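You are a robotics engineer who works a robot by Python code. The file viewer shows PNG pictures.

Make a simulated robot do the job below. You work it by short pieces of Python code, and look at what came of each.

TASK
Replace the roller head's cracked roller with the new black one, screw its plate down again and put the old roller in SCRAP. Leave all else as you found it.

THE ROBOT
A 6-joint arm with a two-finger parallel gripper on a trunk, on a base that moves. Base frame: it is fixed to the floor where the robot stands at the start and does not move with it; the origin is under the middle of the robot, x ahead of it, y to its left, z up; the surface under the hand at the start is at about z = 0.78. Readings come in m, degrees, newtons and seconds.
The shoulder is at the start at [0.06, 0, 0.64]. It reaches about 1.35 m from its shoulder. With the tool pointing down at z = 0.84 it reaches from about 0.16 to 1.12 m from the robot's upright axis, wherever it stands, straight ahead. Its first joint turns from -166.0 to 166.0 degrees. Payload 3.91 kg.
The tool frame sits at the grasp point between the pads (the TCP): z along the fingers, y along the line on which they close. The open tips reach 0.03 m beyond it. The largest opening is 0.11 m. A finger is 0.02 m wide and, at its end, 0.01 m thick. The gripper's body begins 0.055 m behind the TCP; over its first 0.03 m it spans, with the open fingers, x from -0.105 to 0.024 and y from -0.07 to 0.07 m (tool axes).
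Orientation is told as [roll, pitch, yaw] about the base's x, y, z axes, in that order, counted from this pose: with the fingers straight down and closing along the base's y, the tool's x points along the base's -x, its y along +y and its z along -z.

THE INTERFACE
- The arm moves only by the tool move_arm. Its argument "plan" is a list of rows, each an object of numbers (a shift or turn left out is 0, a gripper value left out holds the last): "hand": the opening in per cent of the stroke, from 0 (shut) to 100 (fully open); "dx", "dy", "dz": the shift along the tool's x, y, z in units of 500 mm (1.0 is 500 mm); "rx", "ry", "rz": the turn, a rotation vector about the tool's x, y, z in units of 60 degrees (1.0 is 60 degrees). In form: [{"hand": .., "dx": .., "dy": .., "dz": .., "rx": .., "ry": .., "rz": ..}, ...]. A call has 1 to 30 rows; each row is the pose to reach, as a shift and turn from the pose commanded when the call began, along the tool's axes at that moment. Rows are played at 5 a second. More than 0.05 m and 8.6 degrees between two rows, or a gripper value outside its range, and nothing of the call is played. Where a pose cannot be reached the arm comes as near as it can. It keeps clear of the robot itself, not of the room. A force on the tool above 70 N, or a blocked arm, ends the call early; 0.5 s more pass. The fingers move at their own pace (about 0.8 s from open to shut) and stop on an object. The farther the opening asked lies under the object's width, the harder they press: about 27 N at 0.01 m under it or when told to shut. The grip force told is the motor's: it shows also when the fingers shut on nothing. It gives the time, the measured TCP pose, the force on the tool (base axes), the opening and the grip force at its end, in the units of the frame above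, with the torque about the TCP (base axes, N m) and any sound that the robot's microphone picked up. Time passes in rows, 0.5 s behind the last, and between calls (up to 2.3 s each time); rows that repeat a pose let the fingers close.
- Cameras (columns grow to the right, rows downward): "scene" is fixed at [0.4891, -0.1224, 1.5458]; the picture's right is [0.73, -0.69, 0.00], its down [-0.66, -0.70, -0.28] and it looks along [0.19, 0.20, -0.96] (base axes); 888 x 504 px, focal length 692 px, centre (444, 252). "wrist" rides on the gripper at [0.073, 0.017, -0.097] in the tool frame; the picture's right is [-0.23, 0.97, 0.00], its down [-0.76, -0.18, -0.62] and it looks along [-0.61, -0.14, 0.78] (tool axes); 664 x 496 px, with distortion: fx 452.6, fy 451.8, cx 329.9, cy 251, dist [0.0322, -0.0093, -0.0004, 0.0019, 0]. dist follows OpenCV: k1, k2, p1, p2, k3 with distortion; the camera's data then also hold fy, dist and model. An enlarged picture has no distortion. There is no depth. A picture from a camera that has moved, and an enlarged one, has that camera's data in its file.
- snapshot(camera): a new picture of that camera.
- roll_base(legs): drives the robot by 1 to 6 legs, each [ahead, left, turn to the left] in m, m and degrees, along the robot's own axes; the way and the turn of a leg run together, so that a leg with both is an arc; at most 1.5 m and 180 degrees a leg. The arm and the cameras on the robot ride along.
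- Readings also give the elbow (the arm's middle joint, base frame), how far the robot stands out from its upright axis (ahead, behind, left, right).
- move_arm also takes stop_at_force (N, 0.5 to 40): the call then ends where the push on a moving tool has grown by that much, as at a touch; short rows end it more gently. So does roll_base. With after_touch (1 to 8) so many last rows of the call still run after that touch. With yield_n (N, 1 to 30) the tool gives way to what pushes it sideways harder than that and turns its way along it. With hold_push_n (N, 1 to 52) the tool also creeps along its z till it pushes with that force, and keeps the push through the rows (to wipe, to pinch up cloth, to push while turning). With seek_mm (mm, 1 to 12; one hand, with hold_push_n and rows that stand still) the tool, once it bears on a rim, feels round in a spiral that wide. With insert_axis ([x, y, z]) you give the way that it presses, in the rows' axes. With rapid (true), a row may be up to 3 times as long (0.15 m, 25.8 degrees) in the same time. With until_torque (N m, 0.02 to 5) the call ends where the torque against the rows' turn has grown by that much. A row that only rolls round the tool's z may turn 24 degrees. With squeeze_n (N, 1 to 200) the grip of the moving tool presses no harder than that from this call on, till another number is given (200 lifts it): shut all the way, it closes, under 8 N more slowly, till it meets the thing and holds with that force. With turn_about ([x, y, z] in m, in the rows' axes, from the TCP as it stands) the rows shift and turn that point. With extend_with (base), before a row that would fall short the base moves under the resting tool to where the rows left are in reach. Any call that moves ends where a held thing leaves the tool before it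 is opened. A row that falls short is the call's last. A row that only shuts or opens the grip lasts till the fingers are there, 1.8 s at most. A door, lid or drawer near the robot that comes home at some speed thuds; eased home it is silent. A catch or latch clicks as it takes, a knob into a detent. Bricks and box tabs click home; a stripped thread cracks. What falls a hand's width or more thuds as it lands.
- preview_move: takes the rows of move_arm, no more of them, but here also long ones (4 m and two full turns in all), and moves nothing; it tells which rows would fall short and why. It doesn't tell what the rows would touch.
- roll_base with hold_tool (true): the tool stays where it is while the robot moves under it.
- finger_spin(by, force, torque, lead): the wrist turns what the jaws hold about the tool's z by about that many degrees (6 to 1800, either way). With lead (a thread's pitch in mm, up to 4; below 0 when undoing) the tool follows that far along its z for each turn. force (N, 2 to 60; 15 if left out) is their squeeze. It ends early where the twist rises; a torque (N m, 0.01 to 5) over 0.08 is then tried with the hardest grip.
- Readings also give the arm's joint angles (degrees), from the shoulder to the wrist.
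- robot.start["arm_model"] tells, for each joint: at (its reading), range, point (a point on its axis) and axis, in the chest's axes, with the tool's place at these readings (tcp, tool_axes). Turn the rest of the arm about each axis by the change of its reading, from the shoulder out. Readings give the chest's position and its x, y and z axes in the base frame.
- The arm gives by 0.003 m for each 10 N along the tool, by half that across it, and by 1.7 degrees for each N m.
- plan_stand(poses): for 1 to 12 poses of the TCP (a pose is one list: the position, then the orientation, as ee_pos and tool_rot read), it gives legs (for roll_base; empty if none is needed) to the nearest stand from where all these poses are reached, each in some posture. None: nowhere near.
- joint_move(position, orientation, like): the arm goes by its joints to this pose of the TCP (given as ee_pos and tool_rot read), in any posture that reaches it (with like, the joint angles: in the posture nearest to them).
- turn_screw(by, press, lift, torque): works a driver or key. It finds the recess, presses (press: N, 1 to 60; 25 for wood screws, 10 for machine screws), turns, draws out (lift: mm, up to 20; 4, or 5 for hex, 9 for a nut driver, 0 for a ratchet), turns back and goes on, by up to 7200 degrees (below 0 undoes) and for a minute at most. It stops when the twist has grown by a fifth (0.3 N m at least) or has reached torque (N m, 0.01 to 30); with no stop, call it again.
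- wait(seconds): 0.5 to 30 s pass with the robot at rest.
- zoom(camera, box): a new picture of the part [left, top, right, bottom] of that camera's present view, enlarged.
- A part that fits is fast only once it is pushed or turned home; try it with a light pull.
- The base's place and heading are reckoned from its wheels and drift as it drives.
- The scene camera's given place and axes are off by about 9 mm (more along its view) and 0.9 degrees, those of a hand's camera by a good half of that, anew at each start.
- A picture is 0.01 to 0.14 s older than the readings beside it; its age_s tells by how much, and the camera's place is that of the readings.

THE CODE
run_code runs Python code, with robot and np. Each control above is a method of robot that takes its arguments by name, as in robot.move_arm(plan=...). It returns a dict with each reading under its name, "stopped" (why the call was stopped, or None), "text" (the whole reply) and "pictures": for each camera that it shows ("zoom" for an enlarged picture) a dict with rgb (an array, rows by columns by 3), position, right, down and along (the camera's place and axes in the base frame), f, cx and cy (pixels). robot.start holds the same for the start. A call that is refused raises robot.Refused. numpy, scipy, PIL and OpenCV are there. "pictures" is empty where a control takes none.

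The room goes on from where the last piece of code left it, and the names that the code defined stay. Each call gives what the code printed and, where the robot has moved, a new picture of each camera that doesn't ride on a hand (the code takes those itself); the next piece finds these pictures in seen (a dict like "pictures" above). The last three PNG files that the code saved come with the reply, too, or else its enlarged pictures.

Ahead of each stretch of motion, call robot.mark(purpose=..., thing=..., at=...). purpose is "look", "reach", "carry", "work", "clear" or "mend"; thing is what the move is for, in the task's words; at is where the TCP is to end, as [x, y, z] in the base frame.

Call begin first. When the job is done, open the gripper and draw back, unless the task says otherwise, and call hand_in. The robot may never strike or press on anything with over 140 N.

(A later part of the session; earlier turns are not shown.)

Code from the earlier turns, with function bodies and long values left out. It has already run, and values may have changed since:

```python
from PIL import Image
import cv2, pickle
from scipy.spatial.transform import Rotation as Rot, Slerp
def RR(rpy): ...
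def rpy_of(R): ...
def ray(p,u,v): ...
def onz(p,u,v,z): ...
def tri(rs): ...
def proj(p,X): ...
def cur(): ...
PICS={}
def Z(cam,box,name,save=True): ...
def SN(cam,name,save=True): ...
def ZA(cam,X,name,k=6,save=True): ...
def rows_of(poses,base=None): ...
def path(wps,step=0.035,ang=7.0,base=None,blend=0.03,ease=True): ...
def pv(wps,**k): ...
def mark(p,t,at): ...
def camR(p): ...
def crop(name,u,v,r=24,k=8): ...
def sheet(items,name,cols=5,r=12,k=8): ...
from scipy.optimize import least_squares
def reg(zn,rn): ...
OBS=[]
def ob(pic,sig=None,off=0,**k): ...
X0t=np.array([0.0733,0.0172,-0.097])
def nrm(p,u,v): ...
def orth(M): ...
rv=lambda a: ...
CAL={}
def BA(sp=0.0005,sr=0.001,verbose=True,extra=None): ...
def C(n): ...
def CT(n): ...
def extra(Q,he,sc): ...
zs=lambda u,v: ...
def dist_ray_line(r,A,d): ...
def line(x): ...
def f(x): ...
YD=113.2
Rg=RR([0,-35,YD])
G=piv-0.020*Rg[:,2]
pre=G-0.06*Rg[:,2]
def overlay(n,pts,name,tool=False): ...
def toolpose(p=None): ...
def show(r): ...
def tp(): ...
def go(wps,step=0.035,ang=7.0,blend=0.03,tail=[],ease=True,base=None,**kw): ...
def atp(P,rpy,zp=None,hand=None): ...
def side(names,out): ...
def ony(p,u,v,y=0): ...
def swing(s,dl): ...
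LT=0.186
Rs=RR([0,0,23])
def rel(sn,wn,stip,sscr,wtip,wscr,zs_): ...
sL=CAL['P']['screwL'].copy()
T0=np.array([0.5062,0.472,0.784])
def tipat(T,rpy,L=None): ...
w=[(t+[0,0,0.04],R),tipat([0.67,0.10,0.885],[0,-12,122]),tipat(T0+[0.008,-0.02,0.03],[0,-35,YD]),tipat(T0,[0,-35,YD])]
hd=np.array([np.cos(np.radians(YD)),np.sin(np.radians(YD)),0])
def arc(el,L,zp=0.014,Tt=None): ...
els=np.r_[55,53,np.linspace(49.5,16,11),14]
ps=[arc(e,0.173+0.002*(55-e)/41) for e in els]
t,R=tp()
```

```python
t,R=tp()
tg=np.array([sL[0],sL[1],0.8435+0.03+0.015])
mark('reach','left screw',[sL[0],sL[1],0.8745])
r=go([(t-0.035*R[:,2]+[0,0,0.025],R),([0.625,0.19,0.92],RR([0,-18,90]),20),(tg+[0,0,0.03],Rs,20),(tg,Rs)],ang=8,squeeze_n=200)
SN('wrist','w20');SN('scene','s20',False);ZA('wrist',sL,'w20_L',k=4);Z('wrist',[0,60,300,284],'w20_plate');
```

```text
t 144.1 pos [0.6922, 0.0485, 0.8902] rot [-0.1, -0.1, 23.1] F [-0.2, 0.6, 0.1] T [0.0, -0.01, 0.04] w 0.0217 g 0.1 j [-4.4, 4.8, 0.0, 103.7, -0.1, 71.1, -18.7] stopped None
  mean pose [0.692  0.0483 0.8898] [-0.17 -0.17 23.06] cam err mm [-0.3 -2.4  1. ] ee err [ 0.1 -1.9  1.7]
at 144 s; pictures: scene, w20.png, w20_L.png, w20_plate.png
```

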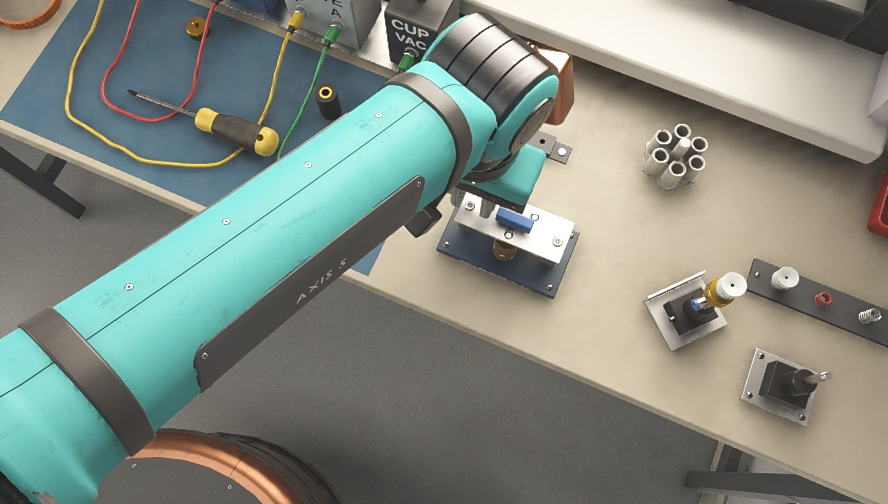

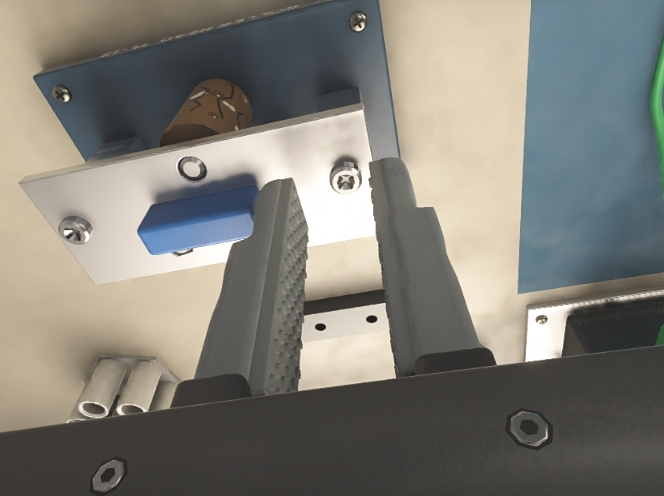

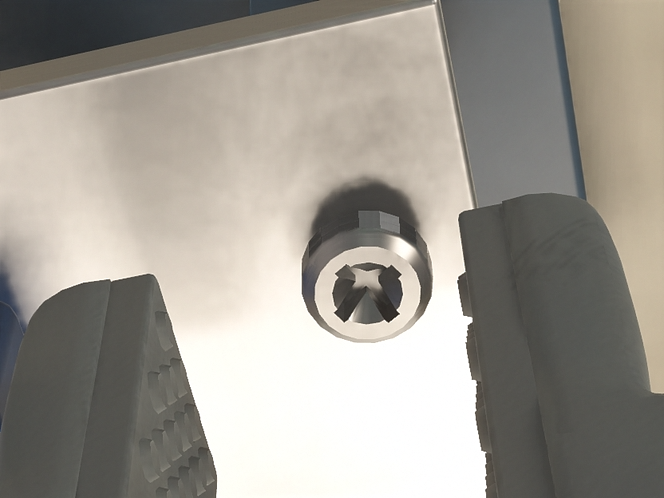

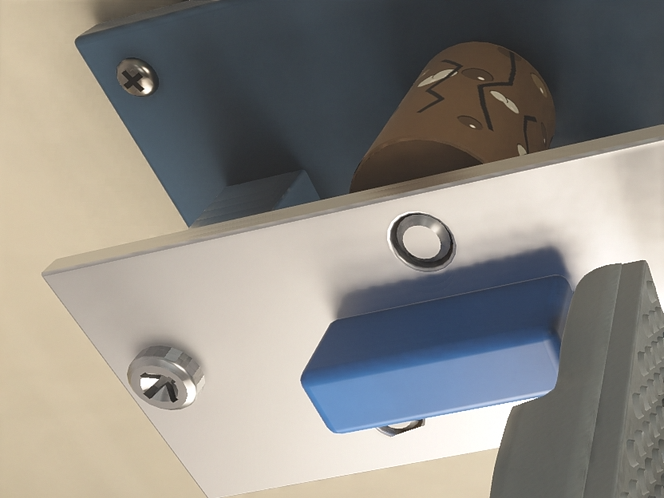

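```python
Z('wrist',[290,280,401,363],'w20_holes',False)
def darkblob(n,u,v,r=45,frac=0.5):
    g=cv2.cvtColor(PICS[n]['rgb'],cv2.COLOR_RGB2GRAY).astype(float); u0,v0=max(int(u-r),0),max(int(v-r),0); c=g[v0:int(v+r),u0:int(u+r)]
    th=np.percentile(c,3)*(1-frac)+np.percentile(c,75)*frac
    nn,lab,st,cen=cv2.connectedComponentsWithStats((c<th).astype('u1'))
    i=min([j for j in range(1,nn) if st[j,4]>30],key=lambda j:np.hypot(*(cen[j]+[u0-u,v0-v]))); return tuple(cen[i]+[u0+.5,v0+.5]),st[i]
for h in ('holeL','holeR'):
    q,st=darkblob('w20_holes',*proj(C('w20_holes'),CAL['P'][h]),r=55); print(h,q,st); ob('w20_holes',**{h:q})
ob('w20_plate',pinF=(422,241),plFR=(42,275),bFR=(135,79));ob('w20_L',plFL=(437,3));ob('w20',bFL=(357.5,21.5),plBR=(97,284))
BA(sp=0.0007,extra=extra)
def loc(n):
    c=C(n); ct=CT(n); R=camR(c)@camR(ct).T; return c['position']-R@ct['position'],R
t,R=loc('w20'); print('tool',t,rpy_of(R))
for z in (0.8471,0.8481,0.8491): print(onz(C('w20_L'),366.5,293,z))
print('head dia',np.linalg.norm(onz(C('w20_L'),302,280,0.846)-onz(C('w20_L'),433,280,0.846)))
```

```text
holeL (np.float64(488.60777777777776), np.float64(234.94037037037037)) [  23   30   71   48 2700]
holeR (np.float64(181.91190198366394), np.float64(282.2362893815636)) [  24   31   70   47 2571]
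chi2 107.81687529892 dof 165
he [-0.0031 -0.0026  0.0054  0.0034  0.0061 -0.0085] [0.0003 0.0005 0.0005 0.0009 0.001  0.0013]
sc [-0.003  -0.0032  0.0051  0.0083  0.0056 -0.0045] [0.0016 0.0015 0.0016 0.0019 0.002  0.0015]
[0.4548 0.2374 1.1686] [-0.0007 -0.0002 -0.0002  0.      0.0008 -0.0003]
[0.5097 0.215  1.2261] [ 0.0009  0.0003 -0.0003  0.0001 -0.0002 -0.0003]
[0.6003 0.152  1.1158] [-0.0006  0.0005  0.0008 -0.0003  0.0001  0.0001]
[0.6014 0.0506 1.0569] [-0.0006 -0.0005  0.0002 -0.0005  0.0004 -0.0003]
[0.6124 0.0747 1.1551] [ 0.0006 -0.0002  0.     -0.0001 -0.0004 -0.0002]
[0.6161 0.0371 1.1413] [ 0.0004  0.0005 -0.0009  0.0002 -0.0004  0.0009]
[0.6171 0.0354 0.9861] [-0.     -0.0004 -0.0001  0.0006 -0.0007  0.0003]
[0.6253 0.1482 0.8993] [ 0.0003 -0.0002 -0.     -0.     -0.     -0.0001]
[ 0.658  -0.0546  1.1368] [-0.0002  0.0002  0.0006  0.0004  0.0002 -0.    ]
bBL [0.7172 0.0755 0.7905] [0.0005 0.0004 0.0009]
bFL [0.6566 0.0493 0.7906] [0.0004 0.0004 0.0009]
bFR [ 0.7067 -0.0665  0.7906] [0.0005 0.0005 0.0009]
boltL [0.8053 0.1178 0.7843] [0.0006 0.0004 0.0009]
boltR [0.8387 0.0404 0.7844] [0.0007 0.0005 0.0009]
dhole [0.5777 0.3002 0.8107] [0.0005 0.0007 0.001 ]
dtip [0.5054 0.4749 0.7854] [0.0012 0.0038 0.0038]
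fit [0.846  0.1733 0.7931] [0.0007 0.0005 0.001 ]
holeL [0.8154 0.0939 0.7911] [0.0006 0.0004 0.0009]
holeR [0.8281 0.0645 0.7911] [0.0006 0.0004 0.0009]
pinBL [0.7205 0.028  0.8441] [0.0004 0.0004 0.0008]
pinBR [ 0.7345 -0.0051  0.8441] [0.0005 0.0004 0.0008]
pinF [ 0.6999 -0.0004  0.8441] [0.0004 0.0004 0.0008]
plBL [0.714  0.0707 0.8438] [0.0004 0.0003 0.0008]
plBR [ 0.7613 -0.0389  0.8438] [0.0005 0.0005 0.0008]
plFL [0.6694 0.0515 0.8439] [0.0004 0.0003 0.0008]
plFR [ 0.7168 -0.0585  0.8438] [0.0005 0.0005 0.0008]
pscrew [0.8024 0.1996 0.7853] [0.0008 0.0005 0.0012]
roller [0.6733 0.2723 0.8242] [0.0005 0.0005 0.0008]
screwL [0.692  0.0506 0.8474] [0.0004 0.0004 0.0008]
screwR [ 0.732  -0.0413  0.8473] [0.0005 0.0005 0.0008]
tool [0.6919 0.0477 0.8894] [-0.2163 -0.286  23.037 ]
[0.6936 0.0509 0.8471]
[0.693  0.0508 0.8481]
[0.6925 0.0506 0.8491]
head dia 0.011015408121012397
at 144 s; pictures: 181_zoom.png
```

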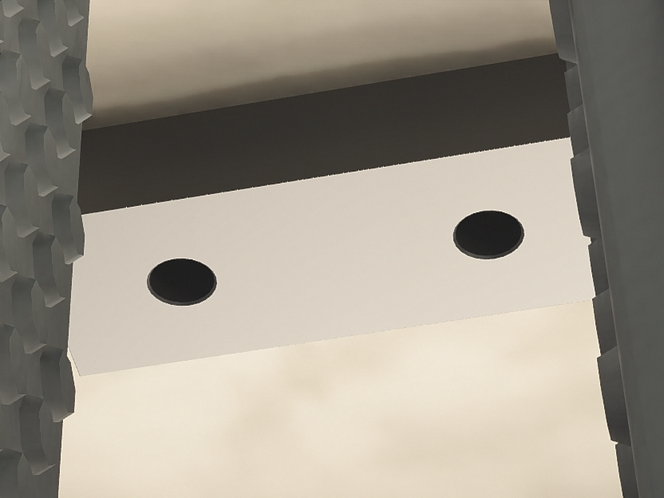

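```python
sL=CAL['P']['screwL'].copy(); sR=CAL['P']['screwR'].copy()
gL=np.array([sL[0],sL[1],0.8750])
r=go([(gL+[0,0,0.008],Rs),(gL,Rs)],step=0.006,base=loc('w20'),stop_at_force=3)
SN('wrist','w21');ZA('wrist',sL,'w21_L',k=4);
print(proj(CT('w21_L'),[0,0,0.0252]),proj(CT('w21_L'),[0,0,0.0262]))
```

```text
t 145.7 pos [0.6923, 0.0511, 0.8766] rot [0.3, 0.0, 22.6] F [-0.1, -1.1, 2.0] T [-0.1, -0.02, 0.0] w 0.0217 g 0.0 j [-4.5, 5.3, 0.0, 104.7, 0.3, 69.9, -18.2] stopped None
  mean pose [0.6922 0.0511 0.876 ] [ 0.26 -0.06 22.62] cam err mm [0.1 0.6 0.4] ee err [0.3 0.5 1.6]
[373.5862 302.5377] [373.421  295.4507]
at 146 s; pictures: scene, w21.png, w21_L.png
```

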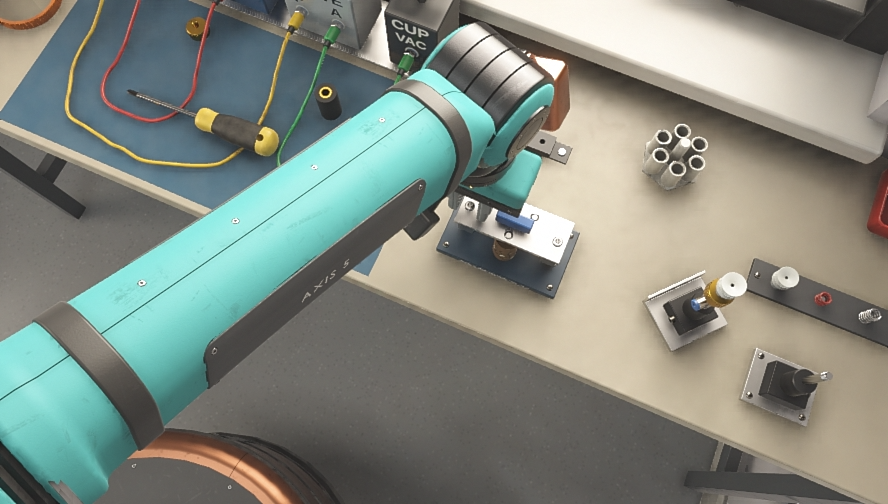

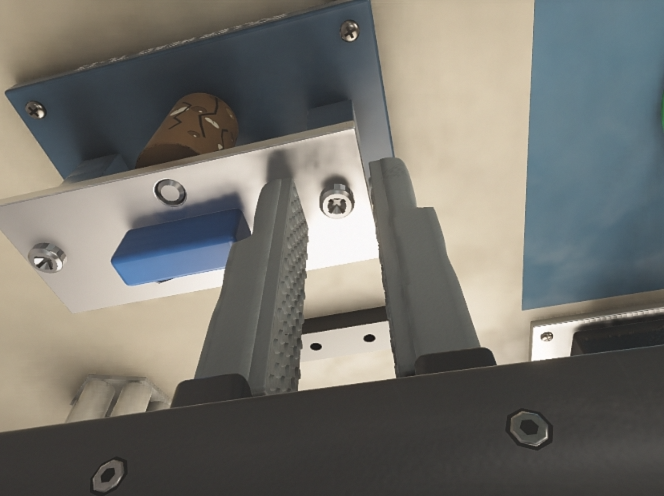

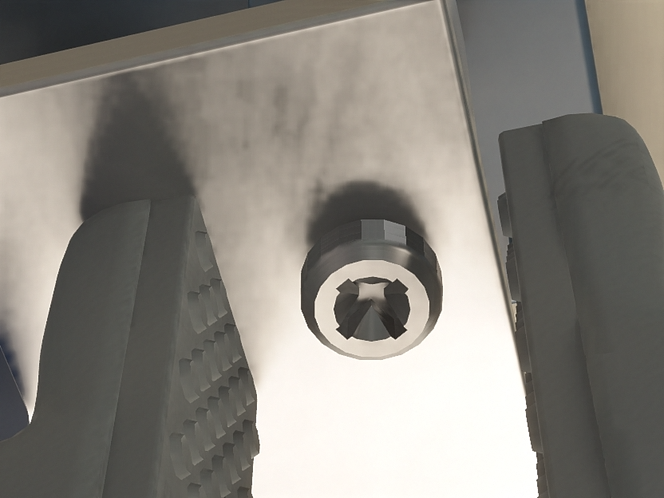

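```python
def ortho(p,X,half,res=0.00005):
    n=int(2*half/res); g=(np.arange(n)-(n-1)/2)*res; xx,yy=np.meshgrid(g,g)
    P=np.stack([X[0]+xx,X[1]+yy,np.full_like(xx,X[2])],-1); u,v=proj(p,P)
    return cv2.remap(p['rgb'],(u-.5).astype('f4'),(v-.5).astype('f4'),cv2.INTER_CUBIC,borderMode=cv2.BORDER_REPLICATE)
def grad(im):
    g=cv2.GaussianBlur(cv2.cvtColor(im,cv2.COLOR_RGB2GRAY).astype('f4'),(0,0),3); return np.sqrt(np.hypot(cv2.Sobel(g,5,1,0),cv2.Sobel(g,5,0,1)))
def match(new,ref,uv,z,half=0.005,srch=0.004):
    X=onz(C(ref),*uv,z); a=grad(ortho(C(ref),X,half)); b=grad(ortho(C(new),X,half+srch))
    m=cv2.matchTemplate(b,a,cv2.TM_CCOEFF_NORMED); _,sc,_,(i,j)=cv2.minMaxLoc(m); c=(m.shape[0]-1)/2
    return proj(C(new),X+np.array([i-c,j-c,0])*0.00005),sc
def locate(tag,feats,add=False):
    w=SN('wrist',tag,False); key=tuple(w['position']); CAL['V'].pop(key,None); got=[]
    for n in feats:
        X=CAL['P'][n]; u,v=proj(C(tag),X)
        if not(12<u<652 and 12<v<420-0.12*u): continue
        p=ZA('wrist',X,tag+'_'+n,k=4,save=False); dn=(X-w['position'])/np.linalg.norm(X-w['position'])
        cs=[o for o in OBS if o[1]==n and PICS[o[0]]['f']>900]
        o=max(cs,key=lambda o:ray(PICS[o[0]],o[2],o[3])[1]@dn); uv,sc=match(tag+'_'+n,o[0],o[2:4],X[2])
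        if sc>0.6: got.append((tag+'_'+n,n,uv,sc))
        else: print('  poor',n,round(sc,2))
    t1,R1=toolpose(w); t2,R2=cur(); m0=np.r_[((t2+R2@X0t)-w['position'])/2,Rot.from_matrix(R2@R1.T).as_rotvec()/2]
    def f(x):
        CAL['V'][key]=x; out=[]
        for pn,n,uv,sc in got: out+=list((proj(C(pn),CAL['P'][n])-uv)/PICS[pn]['f']/0.0006)
        return np.r_[out,(x-m0)[:3]/0.0006,(x-m0)[3:]/0.001]
    s=least_squares(f,m0,x_scale=0.001,loss='soft_l1',f_scale=2); f(s.x)
    t,R=loc(tag); print('  located',t,rpy_of(R).round(2),'shift mm',(s.x[:3]*1000).round(1),[(g[1],round(g[3],2),s.fun[2*i:2*i+2].round(1).tolist()) for i,g in enumerate(got)])
    if add:
        for pn,n,uv,sc in got: ob(pn,sig=0.0006,**{n:tuple(uv)})
    return t,R
t,R=locate('w21',['pinF','plFL','bFL','bFR','holeL','holeR','plBR'],add=True)
for z in (0.849,0.850,0.851): print(onz(C('w21_L'),371.5,309,z),onz(C('w20_L'),366.5,293,z), t+R[:,2]*(t[2]-z))
ZA('scene',sL,'s21_L');
```

```text
located [0.6917 0.0505 0.875 ] [ 0.25 -0.06 22.62] shift mm [-0.4 -0.7 -0.3] [('pinF', 0.93, [2.2, 1.5]), ('plFL', 0.74, [0.5, -0.2]), ('bFL', 0.83, [-3.1, -2.0]), ('bFR', 0.93, [1.2, 1.0]), ('holeL', 0.99, [-0.1, 0.4]), ('holeR', 0.99, [0.0, 0.5]), ('plBR', 0.79, [-3.8, -2.3])]
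[0.6927 0.0506 0.849 ] [0.6925 0.0507 0.849 ] [0.6916 0.0506 0.849 ]
[0.6921 0.0505 0.85  ] [0.692  0.0505 0.85  ] [0.6916 0.0506 0.85  ]
[0.6915 0.0504 0.851 ] [0.6914 0.0504 0.851 ] [0.6916 0.0506 0.851 ]
at 146 s; pictures: s21_L.png
```

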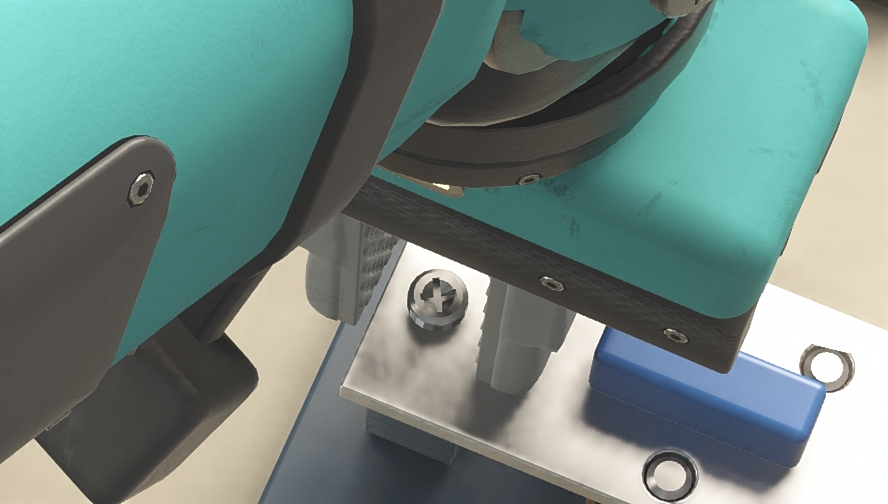

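```python
mark('work','left screw',gL+[0,0,0.007])
r=go([],tail=[(t+[0.0003,0,0.0013],R,14)],base=(t,R))
r=robot.finger_spin(by=-1800,force=15,lead=-1.0); show(r)
SN('wrist','w22');SN('scene','s22',False);Z('wrist',[255,130,421,254],'w22_L');ZA('scene',sL,'s22_L');
```

```text
t 146.3 pos [0.6919, 0.0519, 0.8744] rot [0.1, 0.1, 22.6] F [0.8, -1.4, 1.4] T [-0.02, -0.01, -0.01] w 0.0158 g 0.5 j [-4.7, 5.3, 0.0, 104.6, 0.1, 70.0, -17.9] stopped None
  mean pose [0.6917 0.0511 0.8747] [ 0.11  0.09 22.59] cam err mm [-0.4 -0.1 -1.2] ee err [-0.1  1.4 -1.9]
t 182.2 pos [0.6913, 0.0503, 0.8834] rot [-0.7, -0.5, 153.8] F [0.6, -0.4, -1.0] T [-0.01, 0.03, -0.04] w 0.0098 g 14.2 j [-4.3, 5.0, 0.0, 104.1, 1.0, 70.7, -150.0] stopped it has come off its thread and is still held
   {'fingers rolled': -850.0, 'strokes': 6}
at 182 s; pictures: scene, w22.png, w22_L.png, s22_L.png
```

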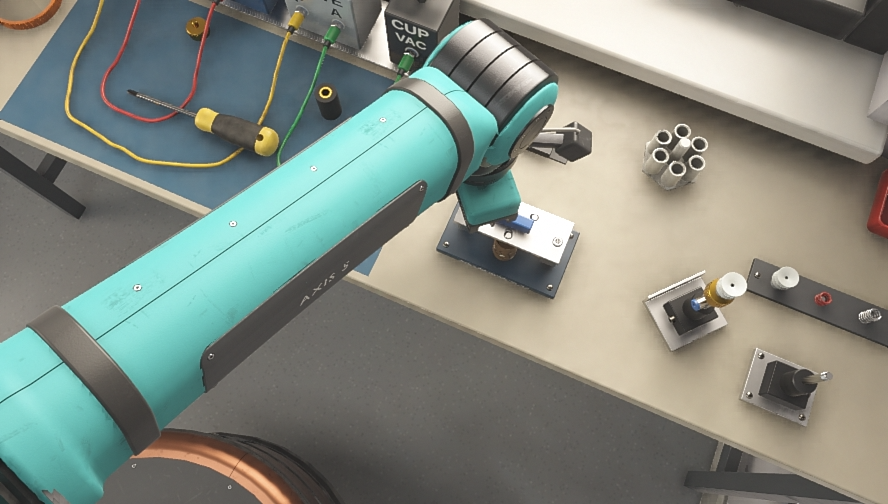

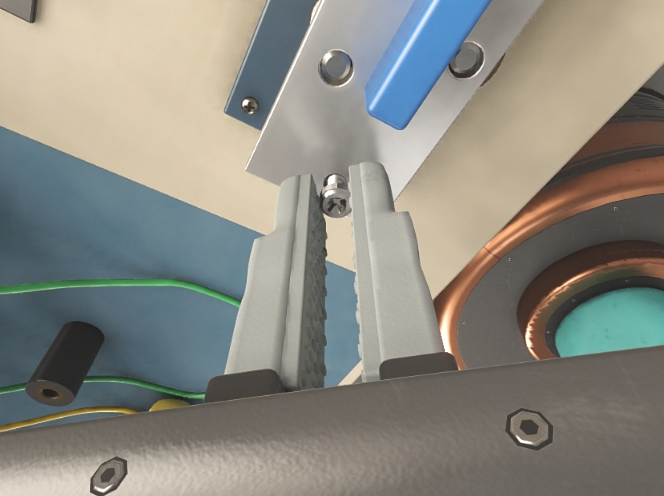

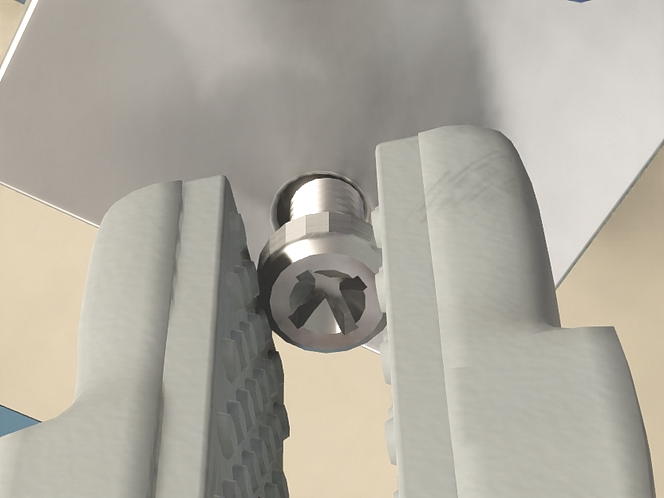

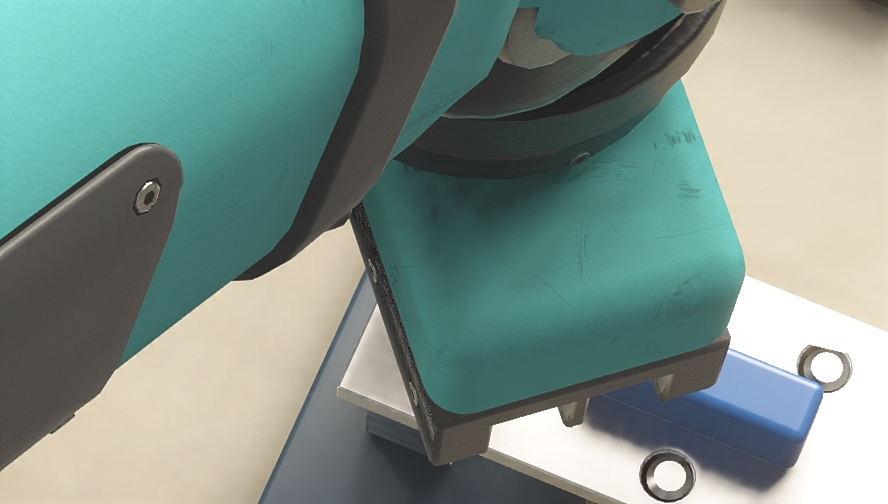

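```python
print('sill low',tri([ray(C('w14_bin'),485,313),ray(C('w2_bin'),531,160),ray(C('s1_red'),795,62)]))
print('sill top',tri([ray(C('w14_bin'),443,388),ray(C('w2_bin'),541,230)]))
print('sill edge',[onz(C('s1'),*q,0.84) for q in [(872,163),(700,96),(470,12)]])
print('cupvac top corners',tri([ray(C('w12'),530,319),ray(C('w1'),387,349)]),tri([ray(C('w12'),527,262),ray(C('w15'),135,377)]),tri([ray(C('w12'),530,319),ray(C('w15'),37,327)]))
print('cup',tri([ray(C('w12'),605,334),ray(C('w15'),63,402)]))
print('bin rim',tri([ray(C('w14_bin'),238,168),ray(C('w2_bin'),297,197)]),tri([ray(C('w14_bin'),395,370),ray(C('w2_bin'),526,220)]),tri([ray(C('w14_bin'),15,420),ray(C('w2_bin'),384,388)]))
print('sample top',tri([ray(C('w14'),33,157),ray(C('s1'),732,285)]))
print('tube post',tri([ray(C('w12'),172,292),ray(C('s1_tubes'),475,183)]))
print('head top tool',onz(CT('w22_L'),328,302,0.0255))
```

```text
sill low (array([ 1.0813, -0.217 ,  0.7997]), [0.0012, 0.0009, 0.0008])
sill top (array([ 1.0774, -0.216 ,  0.8266]), [0.0003, 0.0003])
sill edge [array([ 1.0542, -0.2147,  0.84  ]), array([ 0.9779, -0.0302,  0.84  ]), array([0.8634, 0.2288, 0.84  ])]
cupvac top corners (array([0.8195, 0.2172, 0.8896]), [0.0195, 0.0195]) (array([0.7664, 0.1796, 0.9349]), [0.006, 0.006]) (array([0.8538, 0.2406, 0.8803]), [0.0002, 0.0002])
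cup (array([0.8122, 0.255 , 0.9282]), [0.0011, 0.0011])
bin rim (array([ 1.0286, -0.2663,  0.8058]), [0.0004, 0.0004]) (array([ 1.1024, -0.2396,  0.8038]), [0.0009, 0.0009]) (array([ 1.1472, -0.3469,  0.8025]), [0.0004, 0.0004])
sample top (array([ 0.7971, -0.1898,  0.9147]), [0.0001, 0.0001])
tube post (array([ 0.9271, -0.0564,  0.832 ]), [0.0004, 0.0004])
head top tool [-0.0005 -0.0002  0.0255]
at 182 s; pictures: none, as the robot has not moved
```

```python
hL=CAL['P']['holeL'].copy();hR=CAL['P']['holeR'].copy()
t,R=tp(); Rh=RR([0,0,150])
mark('carry','left screw to its holder',hL+[0,0,0.032])
r=go([(t+[0,0,0.03],R),(hL+[-0.01,0,0.11],Rh),(hL+[0,0,0.052],Rh)],step=0.025,blend=0.015)
t,R=locate('w23',['holeR','boltR']);SN('wrist','w23');Z('wrist',[280,125,391,235],'w23_s');
```

```text
t 184.7 pos [0.8166, 0.0947, 0.8429] rot [0.0, 0.1, 150.2] F [-0.5, 0.3, 0.0] T [-0.01, 0.01, 0.01] w 0.0096 g 27.0 j [-7.1, 17.9, 0.0, 91.4, -0.1, 70.4, -143.1] stopped None
  mean pose [0.8169 0.0949 0.8436] [  0.04   0.06 150.18] cam err mm [1.8 1.2 1.2] ee err [ 1.2  0.8 -0.2]
  located [0.817  0.0939 0.8434] [  0.05   0.07 150.18] shift mm [-0.2 -1.1 -0.8] [('holeR', 0.89, [0.1, -0.1])]
at 185 s; pictures: scene, w23.png, w23_s.png
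```

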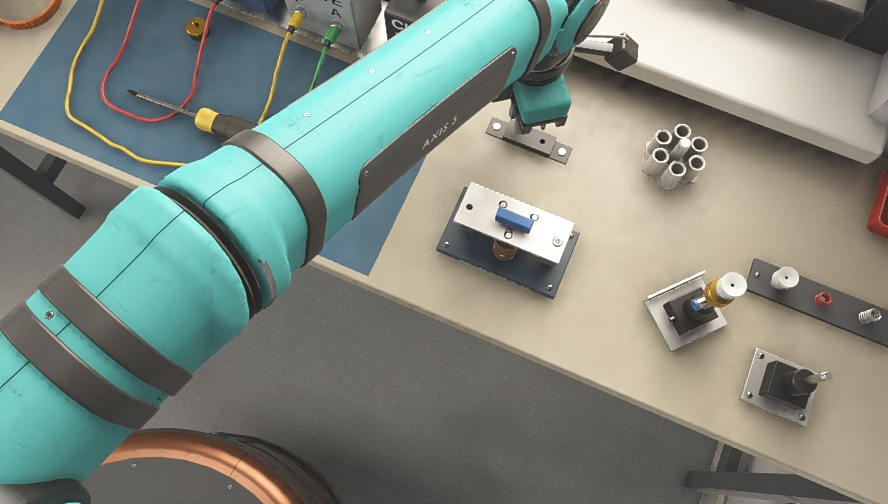

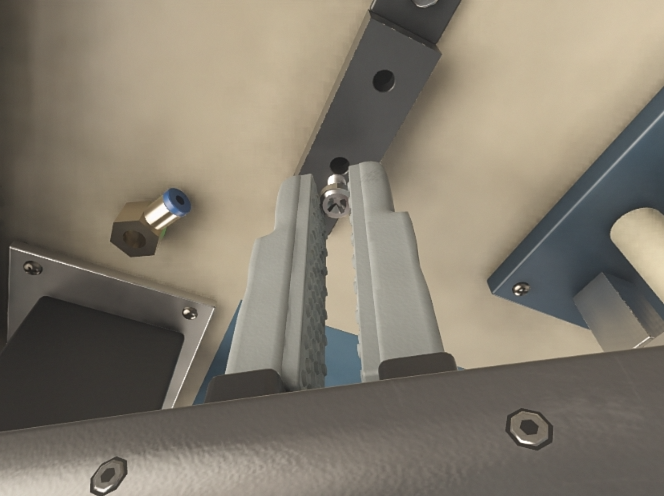

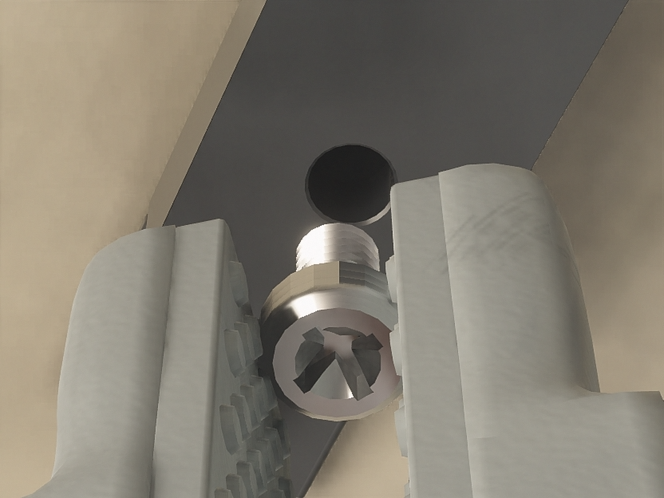

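```python
print('head',onz(CT('w23_s'),337,364,0.0255),'tip',[onz(CT('w23_s'),338,259,z) for z in (0.036,0.038,0.040)])
hm=onz(C('w23_s'),351,184,hL[2]); print('hole',hm,hL,'dia',np.linalg.norm(onz(C('w23_s'),305,184,hL[2])-onz(C('w23_s'),397,184,hL[2])), 'shank',np.linalg.norm(onz(CT('w23_s'),296,259,.037)-onz(CT('w23_s'),380,259,.037)))
off=np.array([-0.0007,-0.0001,0.0])
xy=hm-Rh@off
r=go([([xy[0],xy[1],hL[2]+0.043],Rh),([xy[0],xy[1],hL[2]+0.0315],Rh)],step=0.004,blend=0.002,base=(t,R),stop_at_force=2.5)
SN('wrist','w24',False);Z('wrist',[280,125,391,235],'w24_s');
```

```text
head [-0.0005 -0.0003  0.0255] tip [array([0.0015, 0.0003, 0.036 ]), array([0.0003, 0.0001, 0.038 ]), array([-0.0008, -0.0002,  0.04  ])]
hole [0.8153 0.0938 0.7911] [0.8154 0.0939 0.7911] dia 0.007143270002624517 shank 0.005974455341457228
t 186.9 pos [0.8156, 0.0942, 0.8237] rot [0.1, 0.0, 149.8] F [0.2, 0.4, 1.1] T [0.04, -0.03, -0.03] w 0.0096 g 26.5 j [-7.1, 18.3, 0.0, 92.9, 0.0, 68.6, -142.7] stopped stopped in row 7: the force on the tool changed by as much as was asked; the commanded pose now lies on the row's line, as far along as the tool got
   {'stopped in row 7': "the force on the tool changed by as much as was asked; the commanded pose now lies on the row's line, as far along as the tool got"}
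  mean pose [0.8148 0.0937 0.8236] [  0.01  -0.   149.78] cam err mm [-1.9 -0.1  0.9] ee err [-0.3  0.9  1.1]
at 187 s; pictures: scene, w24_s.png
```

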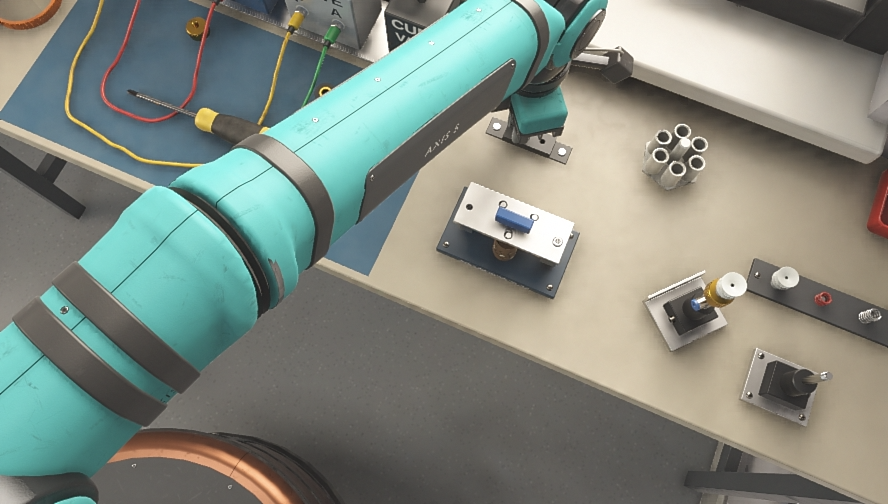

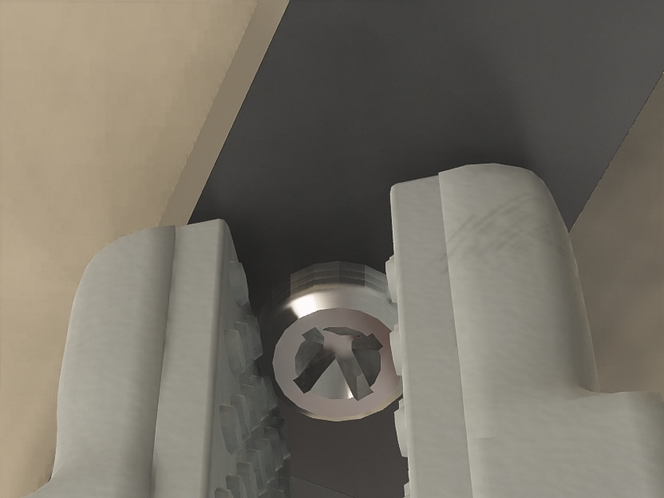

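```python
t,R=tp(); placedL=(t.copy(),R.copy())
mark('clear','left screw',t+[0,0,0.04])
r=go([],tail=[(t,R,17),(t+[0,0,0.003],R,17),(t+[0,0,0.022],R,17)],base=(t,R))
SN('wrist','w25',False);Z('wrist',[280,110,391,220],'w25_s')
tg=np.array([sR[0],sR[1],0.888])
mark('reach','right screw',[sR[0],sR[1],0.876])
r=go([(t+[0,0,0.085],RR([0,0,125])),(tg+[0,0,0.03],Rs),(tg,Rs)],ang=8.3)
t,R=locate('w26',['bFR','holeR','boltR','fit']);SN('wrist','w26');Z('wrist',[280,125,391,235],'w26_s');SN('scene','s26',False);
```

```text
t 188.3 pos [0.8154, 0.094, 0.8459] rot [0.2, 0.0, 149.8] F [-0.1, 0.7, 0.3] T [0.01, -0.01, 0.0] w 0.0185 g 0.0 j [-7.1, 17.7, 0.0, 91.3, 0.0, 70.8, -142.6] stopped None
  mean pose [0.8149 0.0937 0.8465] [  0.13  -0.06 149.76] cam err mm [-0.5 -0.3  1.5] ee err [0.6 0.3 0.3]
t 192.3 pos [0.7334, -0.041, 0.8879] rot [0.3, -0.4, 22.9] F [-0.7, -0.3, -1.0] T [0.0, -0.02, -0.02] w 0.0185 g 0.0 j [3.7, 8.6, 0.0, 99.3, 0.5, 71.7, -26.7] stopped None
  mean pose [ 0.7331 -0.0417  0.8877] [ 0.28 -0.38 22.84] cam err mm [ 0.7 -1.  -0.4] ee err [ 1.4  0.3 -0.1]
  poor boltR 0.22
  located [ 0.7326 -0.0427  0.8881] [ 0.27 -0.38 22.81] shift mm [-0.2 -0.4  0.5] [('bFR', 0.85, [-0.1, -0.4]), ('holeR', 0.98, [-0.1, 0.5])]
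at 192 s; pictures: scene, w25_s.png, w26.png, w26_s.png
```

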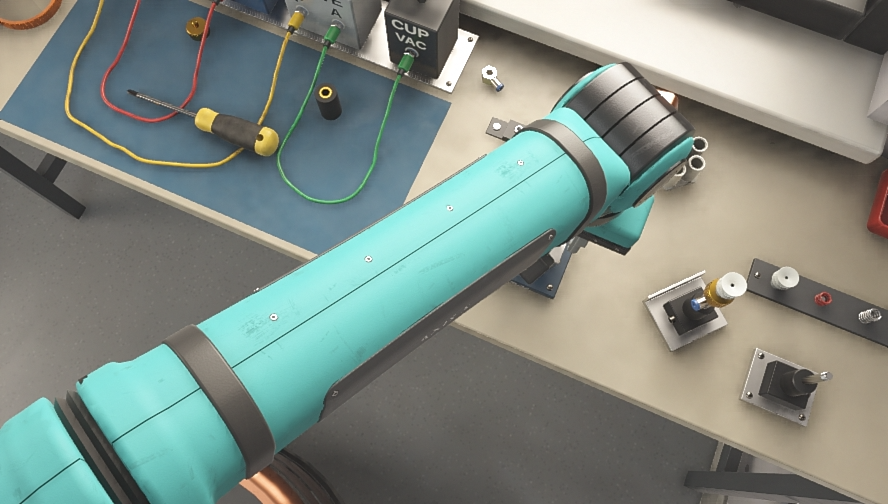

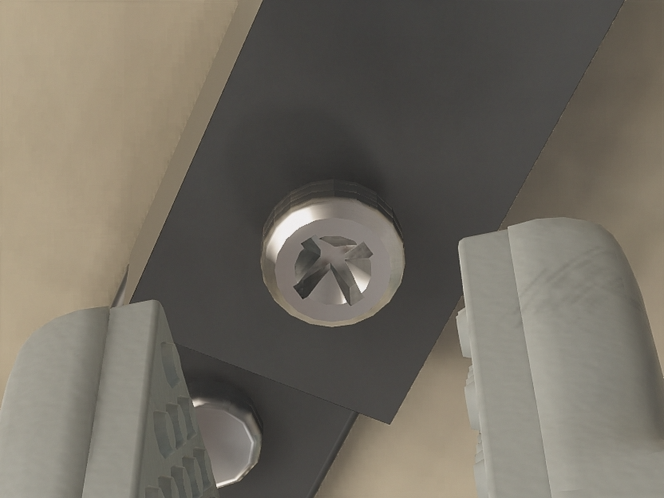

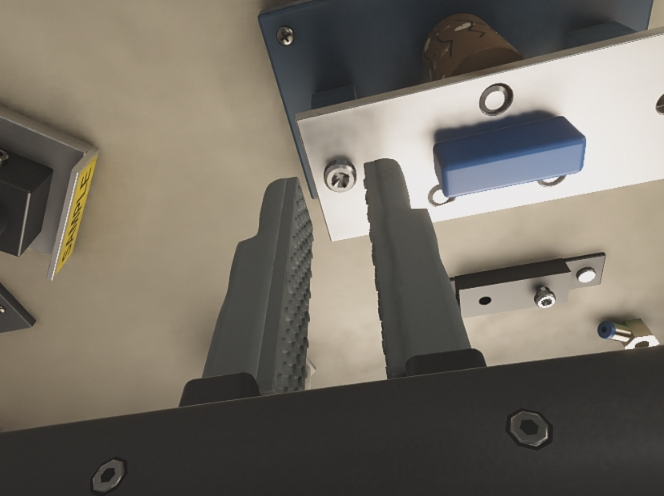

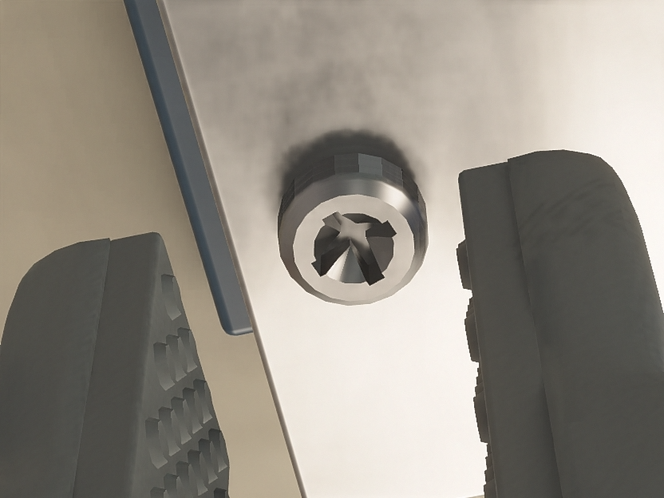

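```python
ZA('wrist',hL,'w26_hL',save=False)
m=onz(C('w26_s'),353,247,0.8497); print(m,sR)
gR=np.array([(m[0]+sR[0])/2,m[1],0.8757])
r=go([(gR+[0,0,0.006],Rs),(gR,Rs)],step=0.006,blend=0.002,base=(t,R),stop_at_force=3)
SN('wrist','w27',False);Z('wrist',[280,125,391,235],'w27_s');print(proj(CT('w27_s'),[0,0,0.026]))
```

```text
[ 0.7315 -0.0416  0.8497] [ 0.732  -0.0413  0.8473]
t 193.5 pos [0.7315, -0.0413, 0.8754] rot [0.1, 0.0, 23.3] F [0.9, -0.2, 1.0] T [0.03, 0.0, -0.01] w 0.0185 g 0.2 j [3.5, 8.8, 0.0, 100.3, 0.0, 70.9, -26.9] stopped None
  mean pose [ 0.7311 -0.0415  0.8749] [ 0.09  0.04 23.33] cam err mm [-1.1 -0.1 -1.2] ee err [-0.3  0.3 -0.3]
[340.2481 353.0575]
at 194 s; pictures: scene, w27_s.png
```

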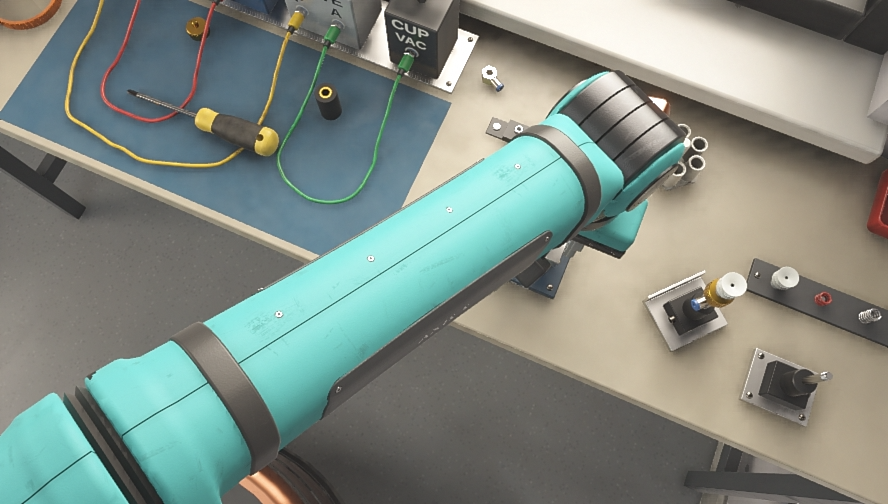

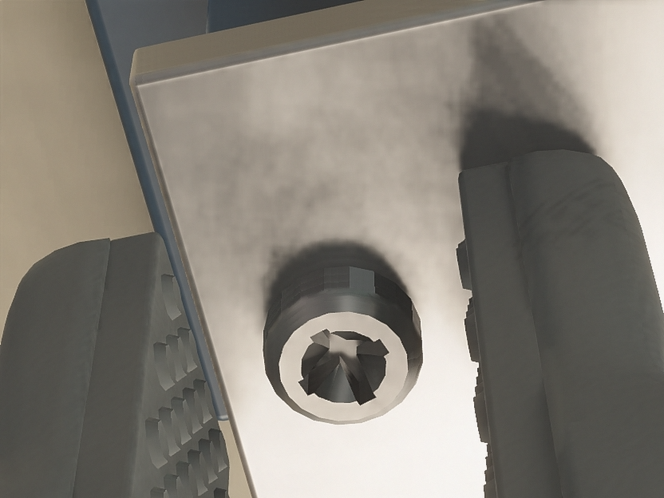

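```python
t,R=tp()
mark('work','right screw',gR+[0,0,0.007])
r=go([],tail=[(t+[0.0002,0.0002,0.001],R,14)],base=(t,R))
r=robot.finger_spin(by=-1800,force=15,lead=-1.0); show(r)
SN('wrist','w28');SN('scene','s28',False);Z('wrist',[280,125,391,235],'w28_s');
```

```text
t 194.4 pos [0.7321, -0.0396, 0.877] rot [-0.2, 0.1, 23.4] F [0.7, -0.2, 0.1] T [0.01, 0.01, 0.01] w 0.0157 g 0.1 j [3.4, 8.8, 0.0, 100.2, -0.2, 70.8, -26.7] stopped None
  mean pose [ 0.7321 -0.0405  0.8769] [-0.24  0.06 23.38] cam err mm [ 0.8 -0.2  0.8] ee err [0.8 1.7 1.1]
t 247.9 pos [0.7324, -0.0402, 0.8843] rot [0.0, 0.4, 145.1] F [-0.1, -0.1, -0.3] T [-0.02, 0.02, -0.03] w 0.0098 g 15.1 j [3.4, 8.5, 0.0, 99.7, -0.1, 71.2, -148.5] stopped it has come off its thread and is still held
   {'fingers rolled': -1200.0, 'strokes': 8}
at 248 s; pictures: scene, w28.png, w28_s.png
```

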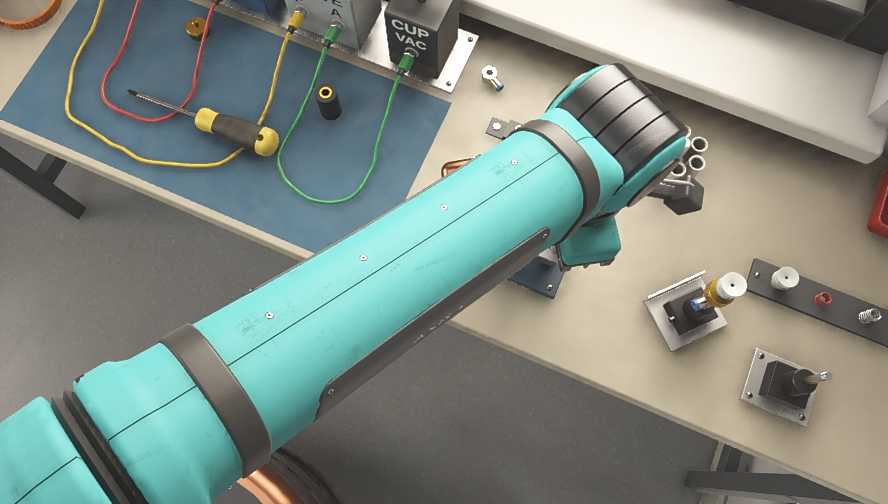

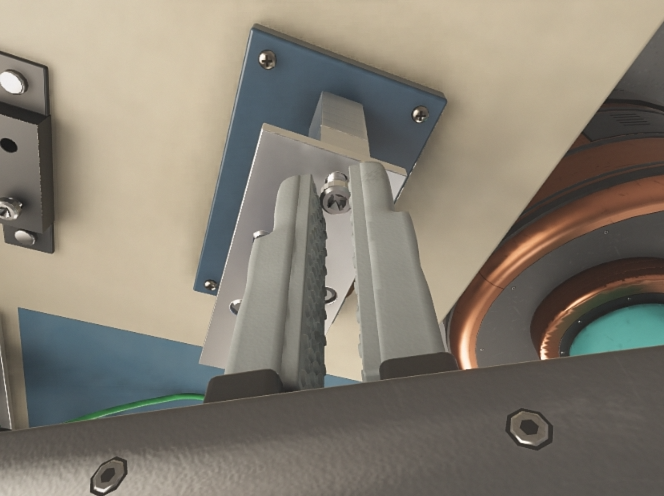

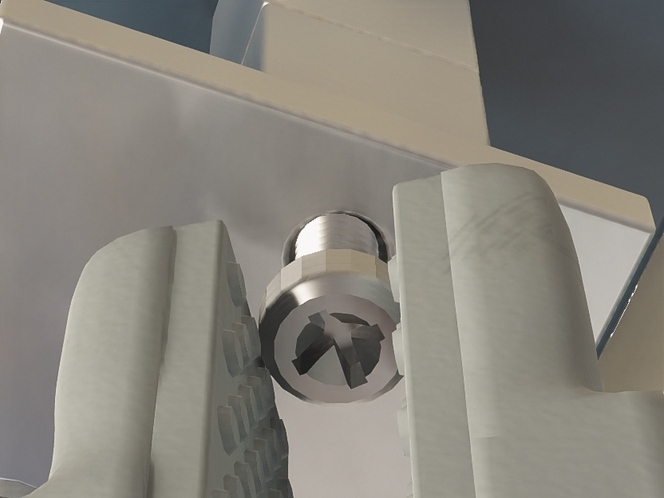

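```python
t,R=tp(); Rh2=RR([0,0,135])
mark('carry','right screw to its holder',hR+[0,0,0.033])
r=go([(t+[0,0,0.03],R),(hR+[-0.01,-0.01,0.11],Rh2),(hR+[0,0,0.052],Rh2)],step=0.025,blend=0.015)
t,R=locate('w29',['boltR','fit','bBL']);SN('wrist','w29');Z('wrist',[280,125,391,235],'w29_s');
```

```text
t 250.9 pos [0.828, 0.0648, 0.8435] rot [-0.2, 0.2, 135.1] F [0.2, 0.0, -0.1] T [-0.05, 0.0, -0.01] w 0.0097 g 26.8 j [-4.9, 18.6, 0.0, 90.4, 0.0, 70.6, -130.2] stopped None
  mean pose [0.8279 0.0651 0.8428] [ -0.13   0.18 135.06] cam err mm [-0.2  1.  -1. ] ee err [-0.1  0.3  0.4]
  poor boltR 0.51
  poor bBL 0.54
  located [0.8282 0.0652 0.8429] [ -0.14   0.19 135.05] shift mm [ 0.3 -0.3  0.8] [('fit', 0.7, [-0.1, -0.0])]
at 251 s; pictures: scene, w29.png, w29_s.png
```

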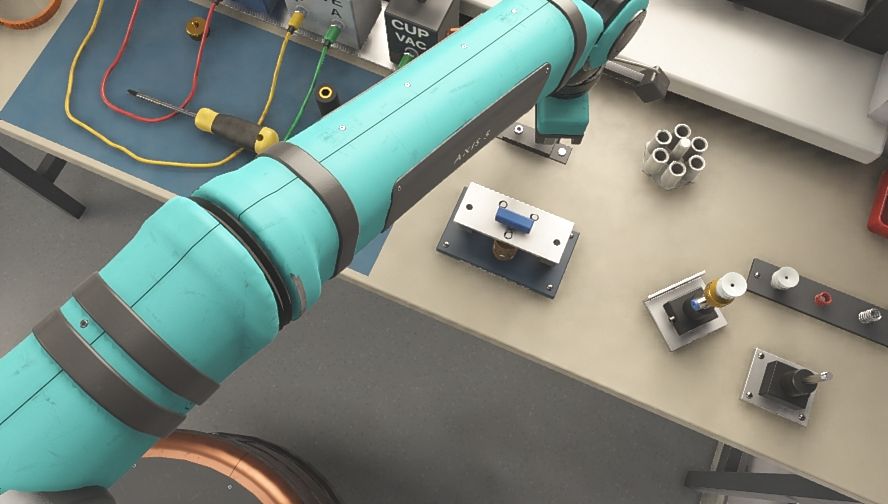

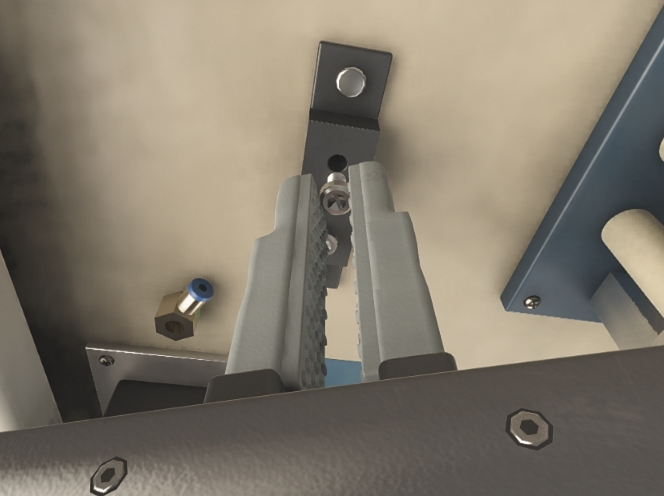

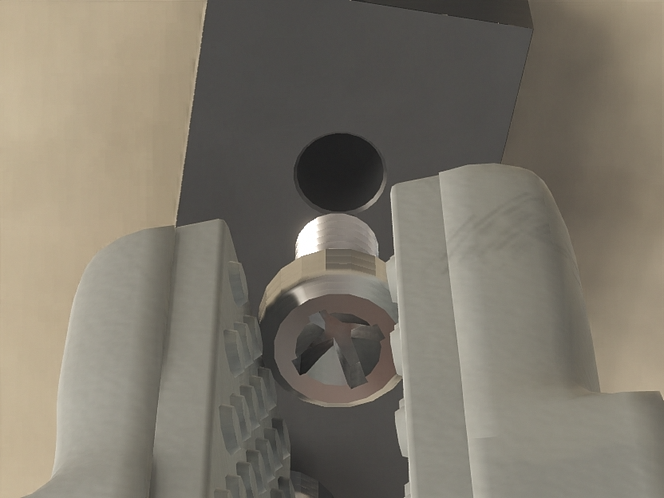

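```python
SN('scene','s29',False);Z('scene',[430,175,590,300],'s29_head',False)
hm=onz(C('w29_s'),340,172,hR[2]); print(hm,hR)
off=np.array([-0.0004,-0.0002,0.0]); xy=hm-Rh2@off
r=go([([xy[0],xy[1],hR[2]+0.044],Rh2),([xy[0],xy[1],hR[2]+0.0325],Rh2)],step=0.004,blend=0.002,base=(t,R),stop_at_force=2.5)
SN('wrist','w30',False);Z('wrist',[280,125,391,235],'w30_s');
t,R=tp(); placedR=(t.copy(),R.copy())
if t[2]<hR[2]+0.036:
    mark('clear','right screw',t+[0,0,0.022])
    r=go([],tail=[(t,R,17),(t+[0,0,0.003],R,17),(t+[0,0,0.022],R,17)],base=(t,R))
    SN('wrist','w31',False);Z('wrist',[280,110,391,220],'w31_s')
Image.fromarray(PICS['s29_head']['rgb']).save('s29_head.png')
```

```text
[0.8283 0.0649 0.7911] [0.8281 0.0645 0.7911]
t 252.7 pos [0.8289, 0.0663, 0.8285] rot [0.1, -0.2, 135.1] F [-0.8, -0.2, -0.1] T [0.0, 0.05, 0.0] w 0.0097 g 26.1 j [-4.8, 19.2, 0.0, 91.1, 0.0, 69.6, -130.4] stopped stopped in row 6: the force on the tool changed by as much as was asked; the commanded pose now lies on the row's line, as far along as the tool got
   {'stopped in row 6': "the force on the tool changed by as much as was asked; the commanded pose now lies on the row's line, as far along as the tool got"}
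  mean pose [0.8289 0.0653 0.8288] [  0.1   -0.17 135.11] cam err mm [ 0.5 -0.2  5.5] ee err [0.5 1.8 4.9]
at 253 s; pictures: scene, w30_s.png, s29_head.png
```

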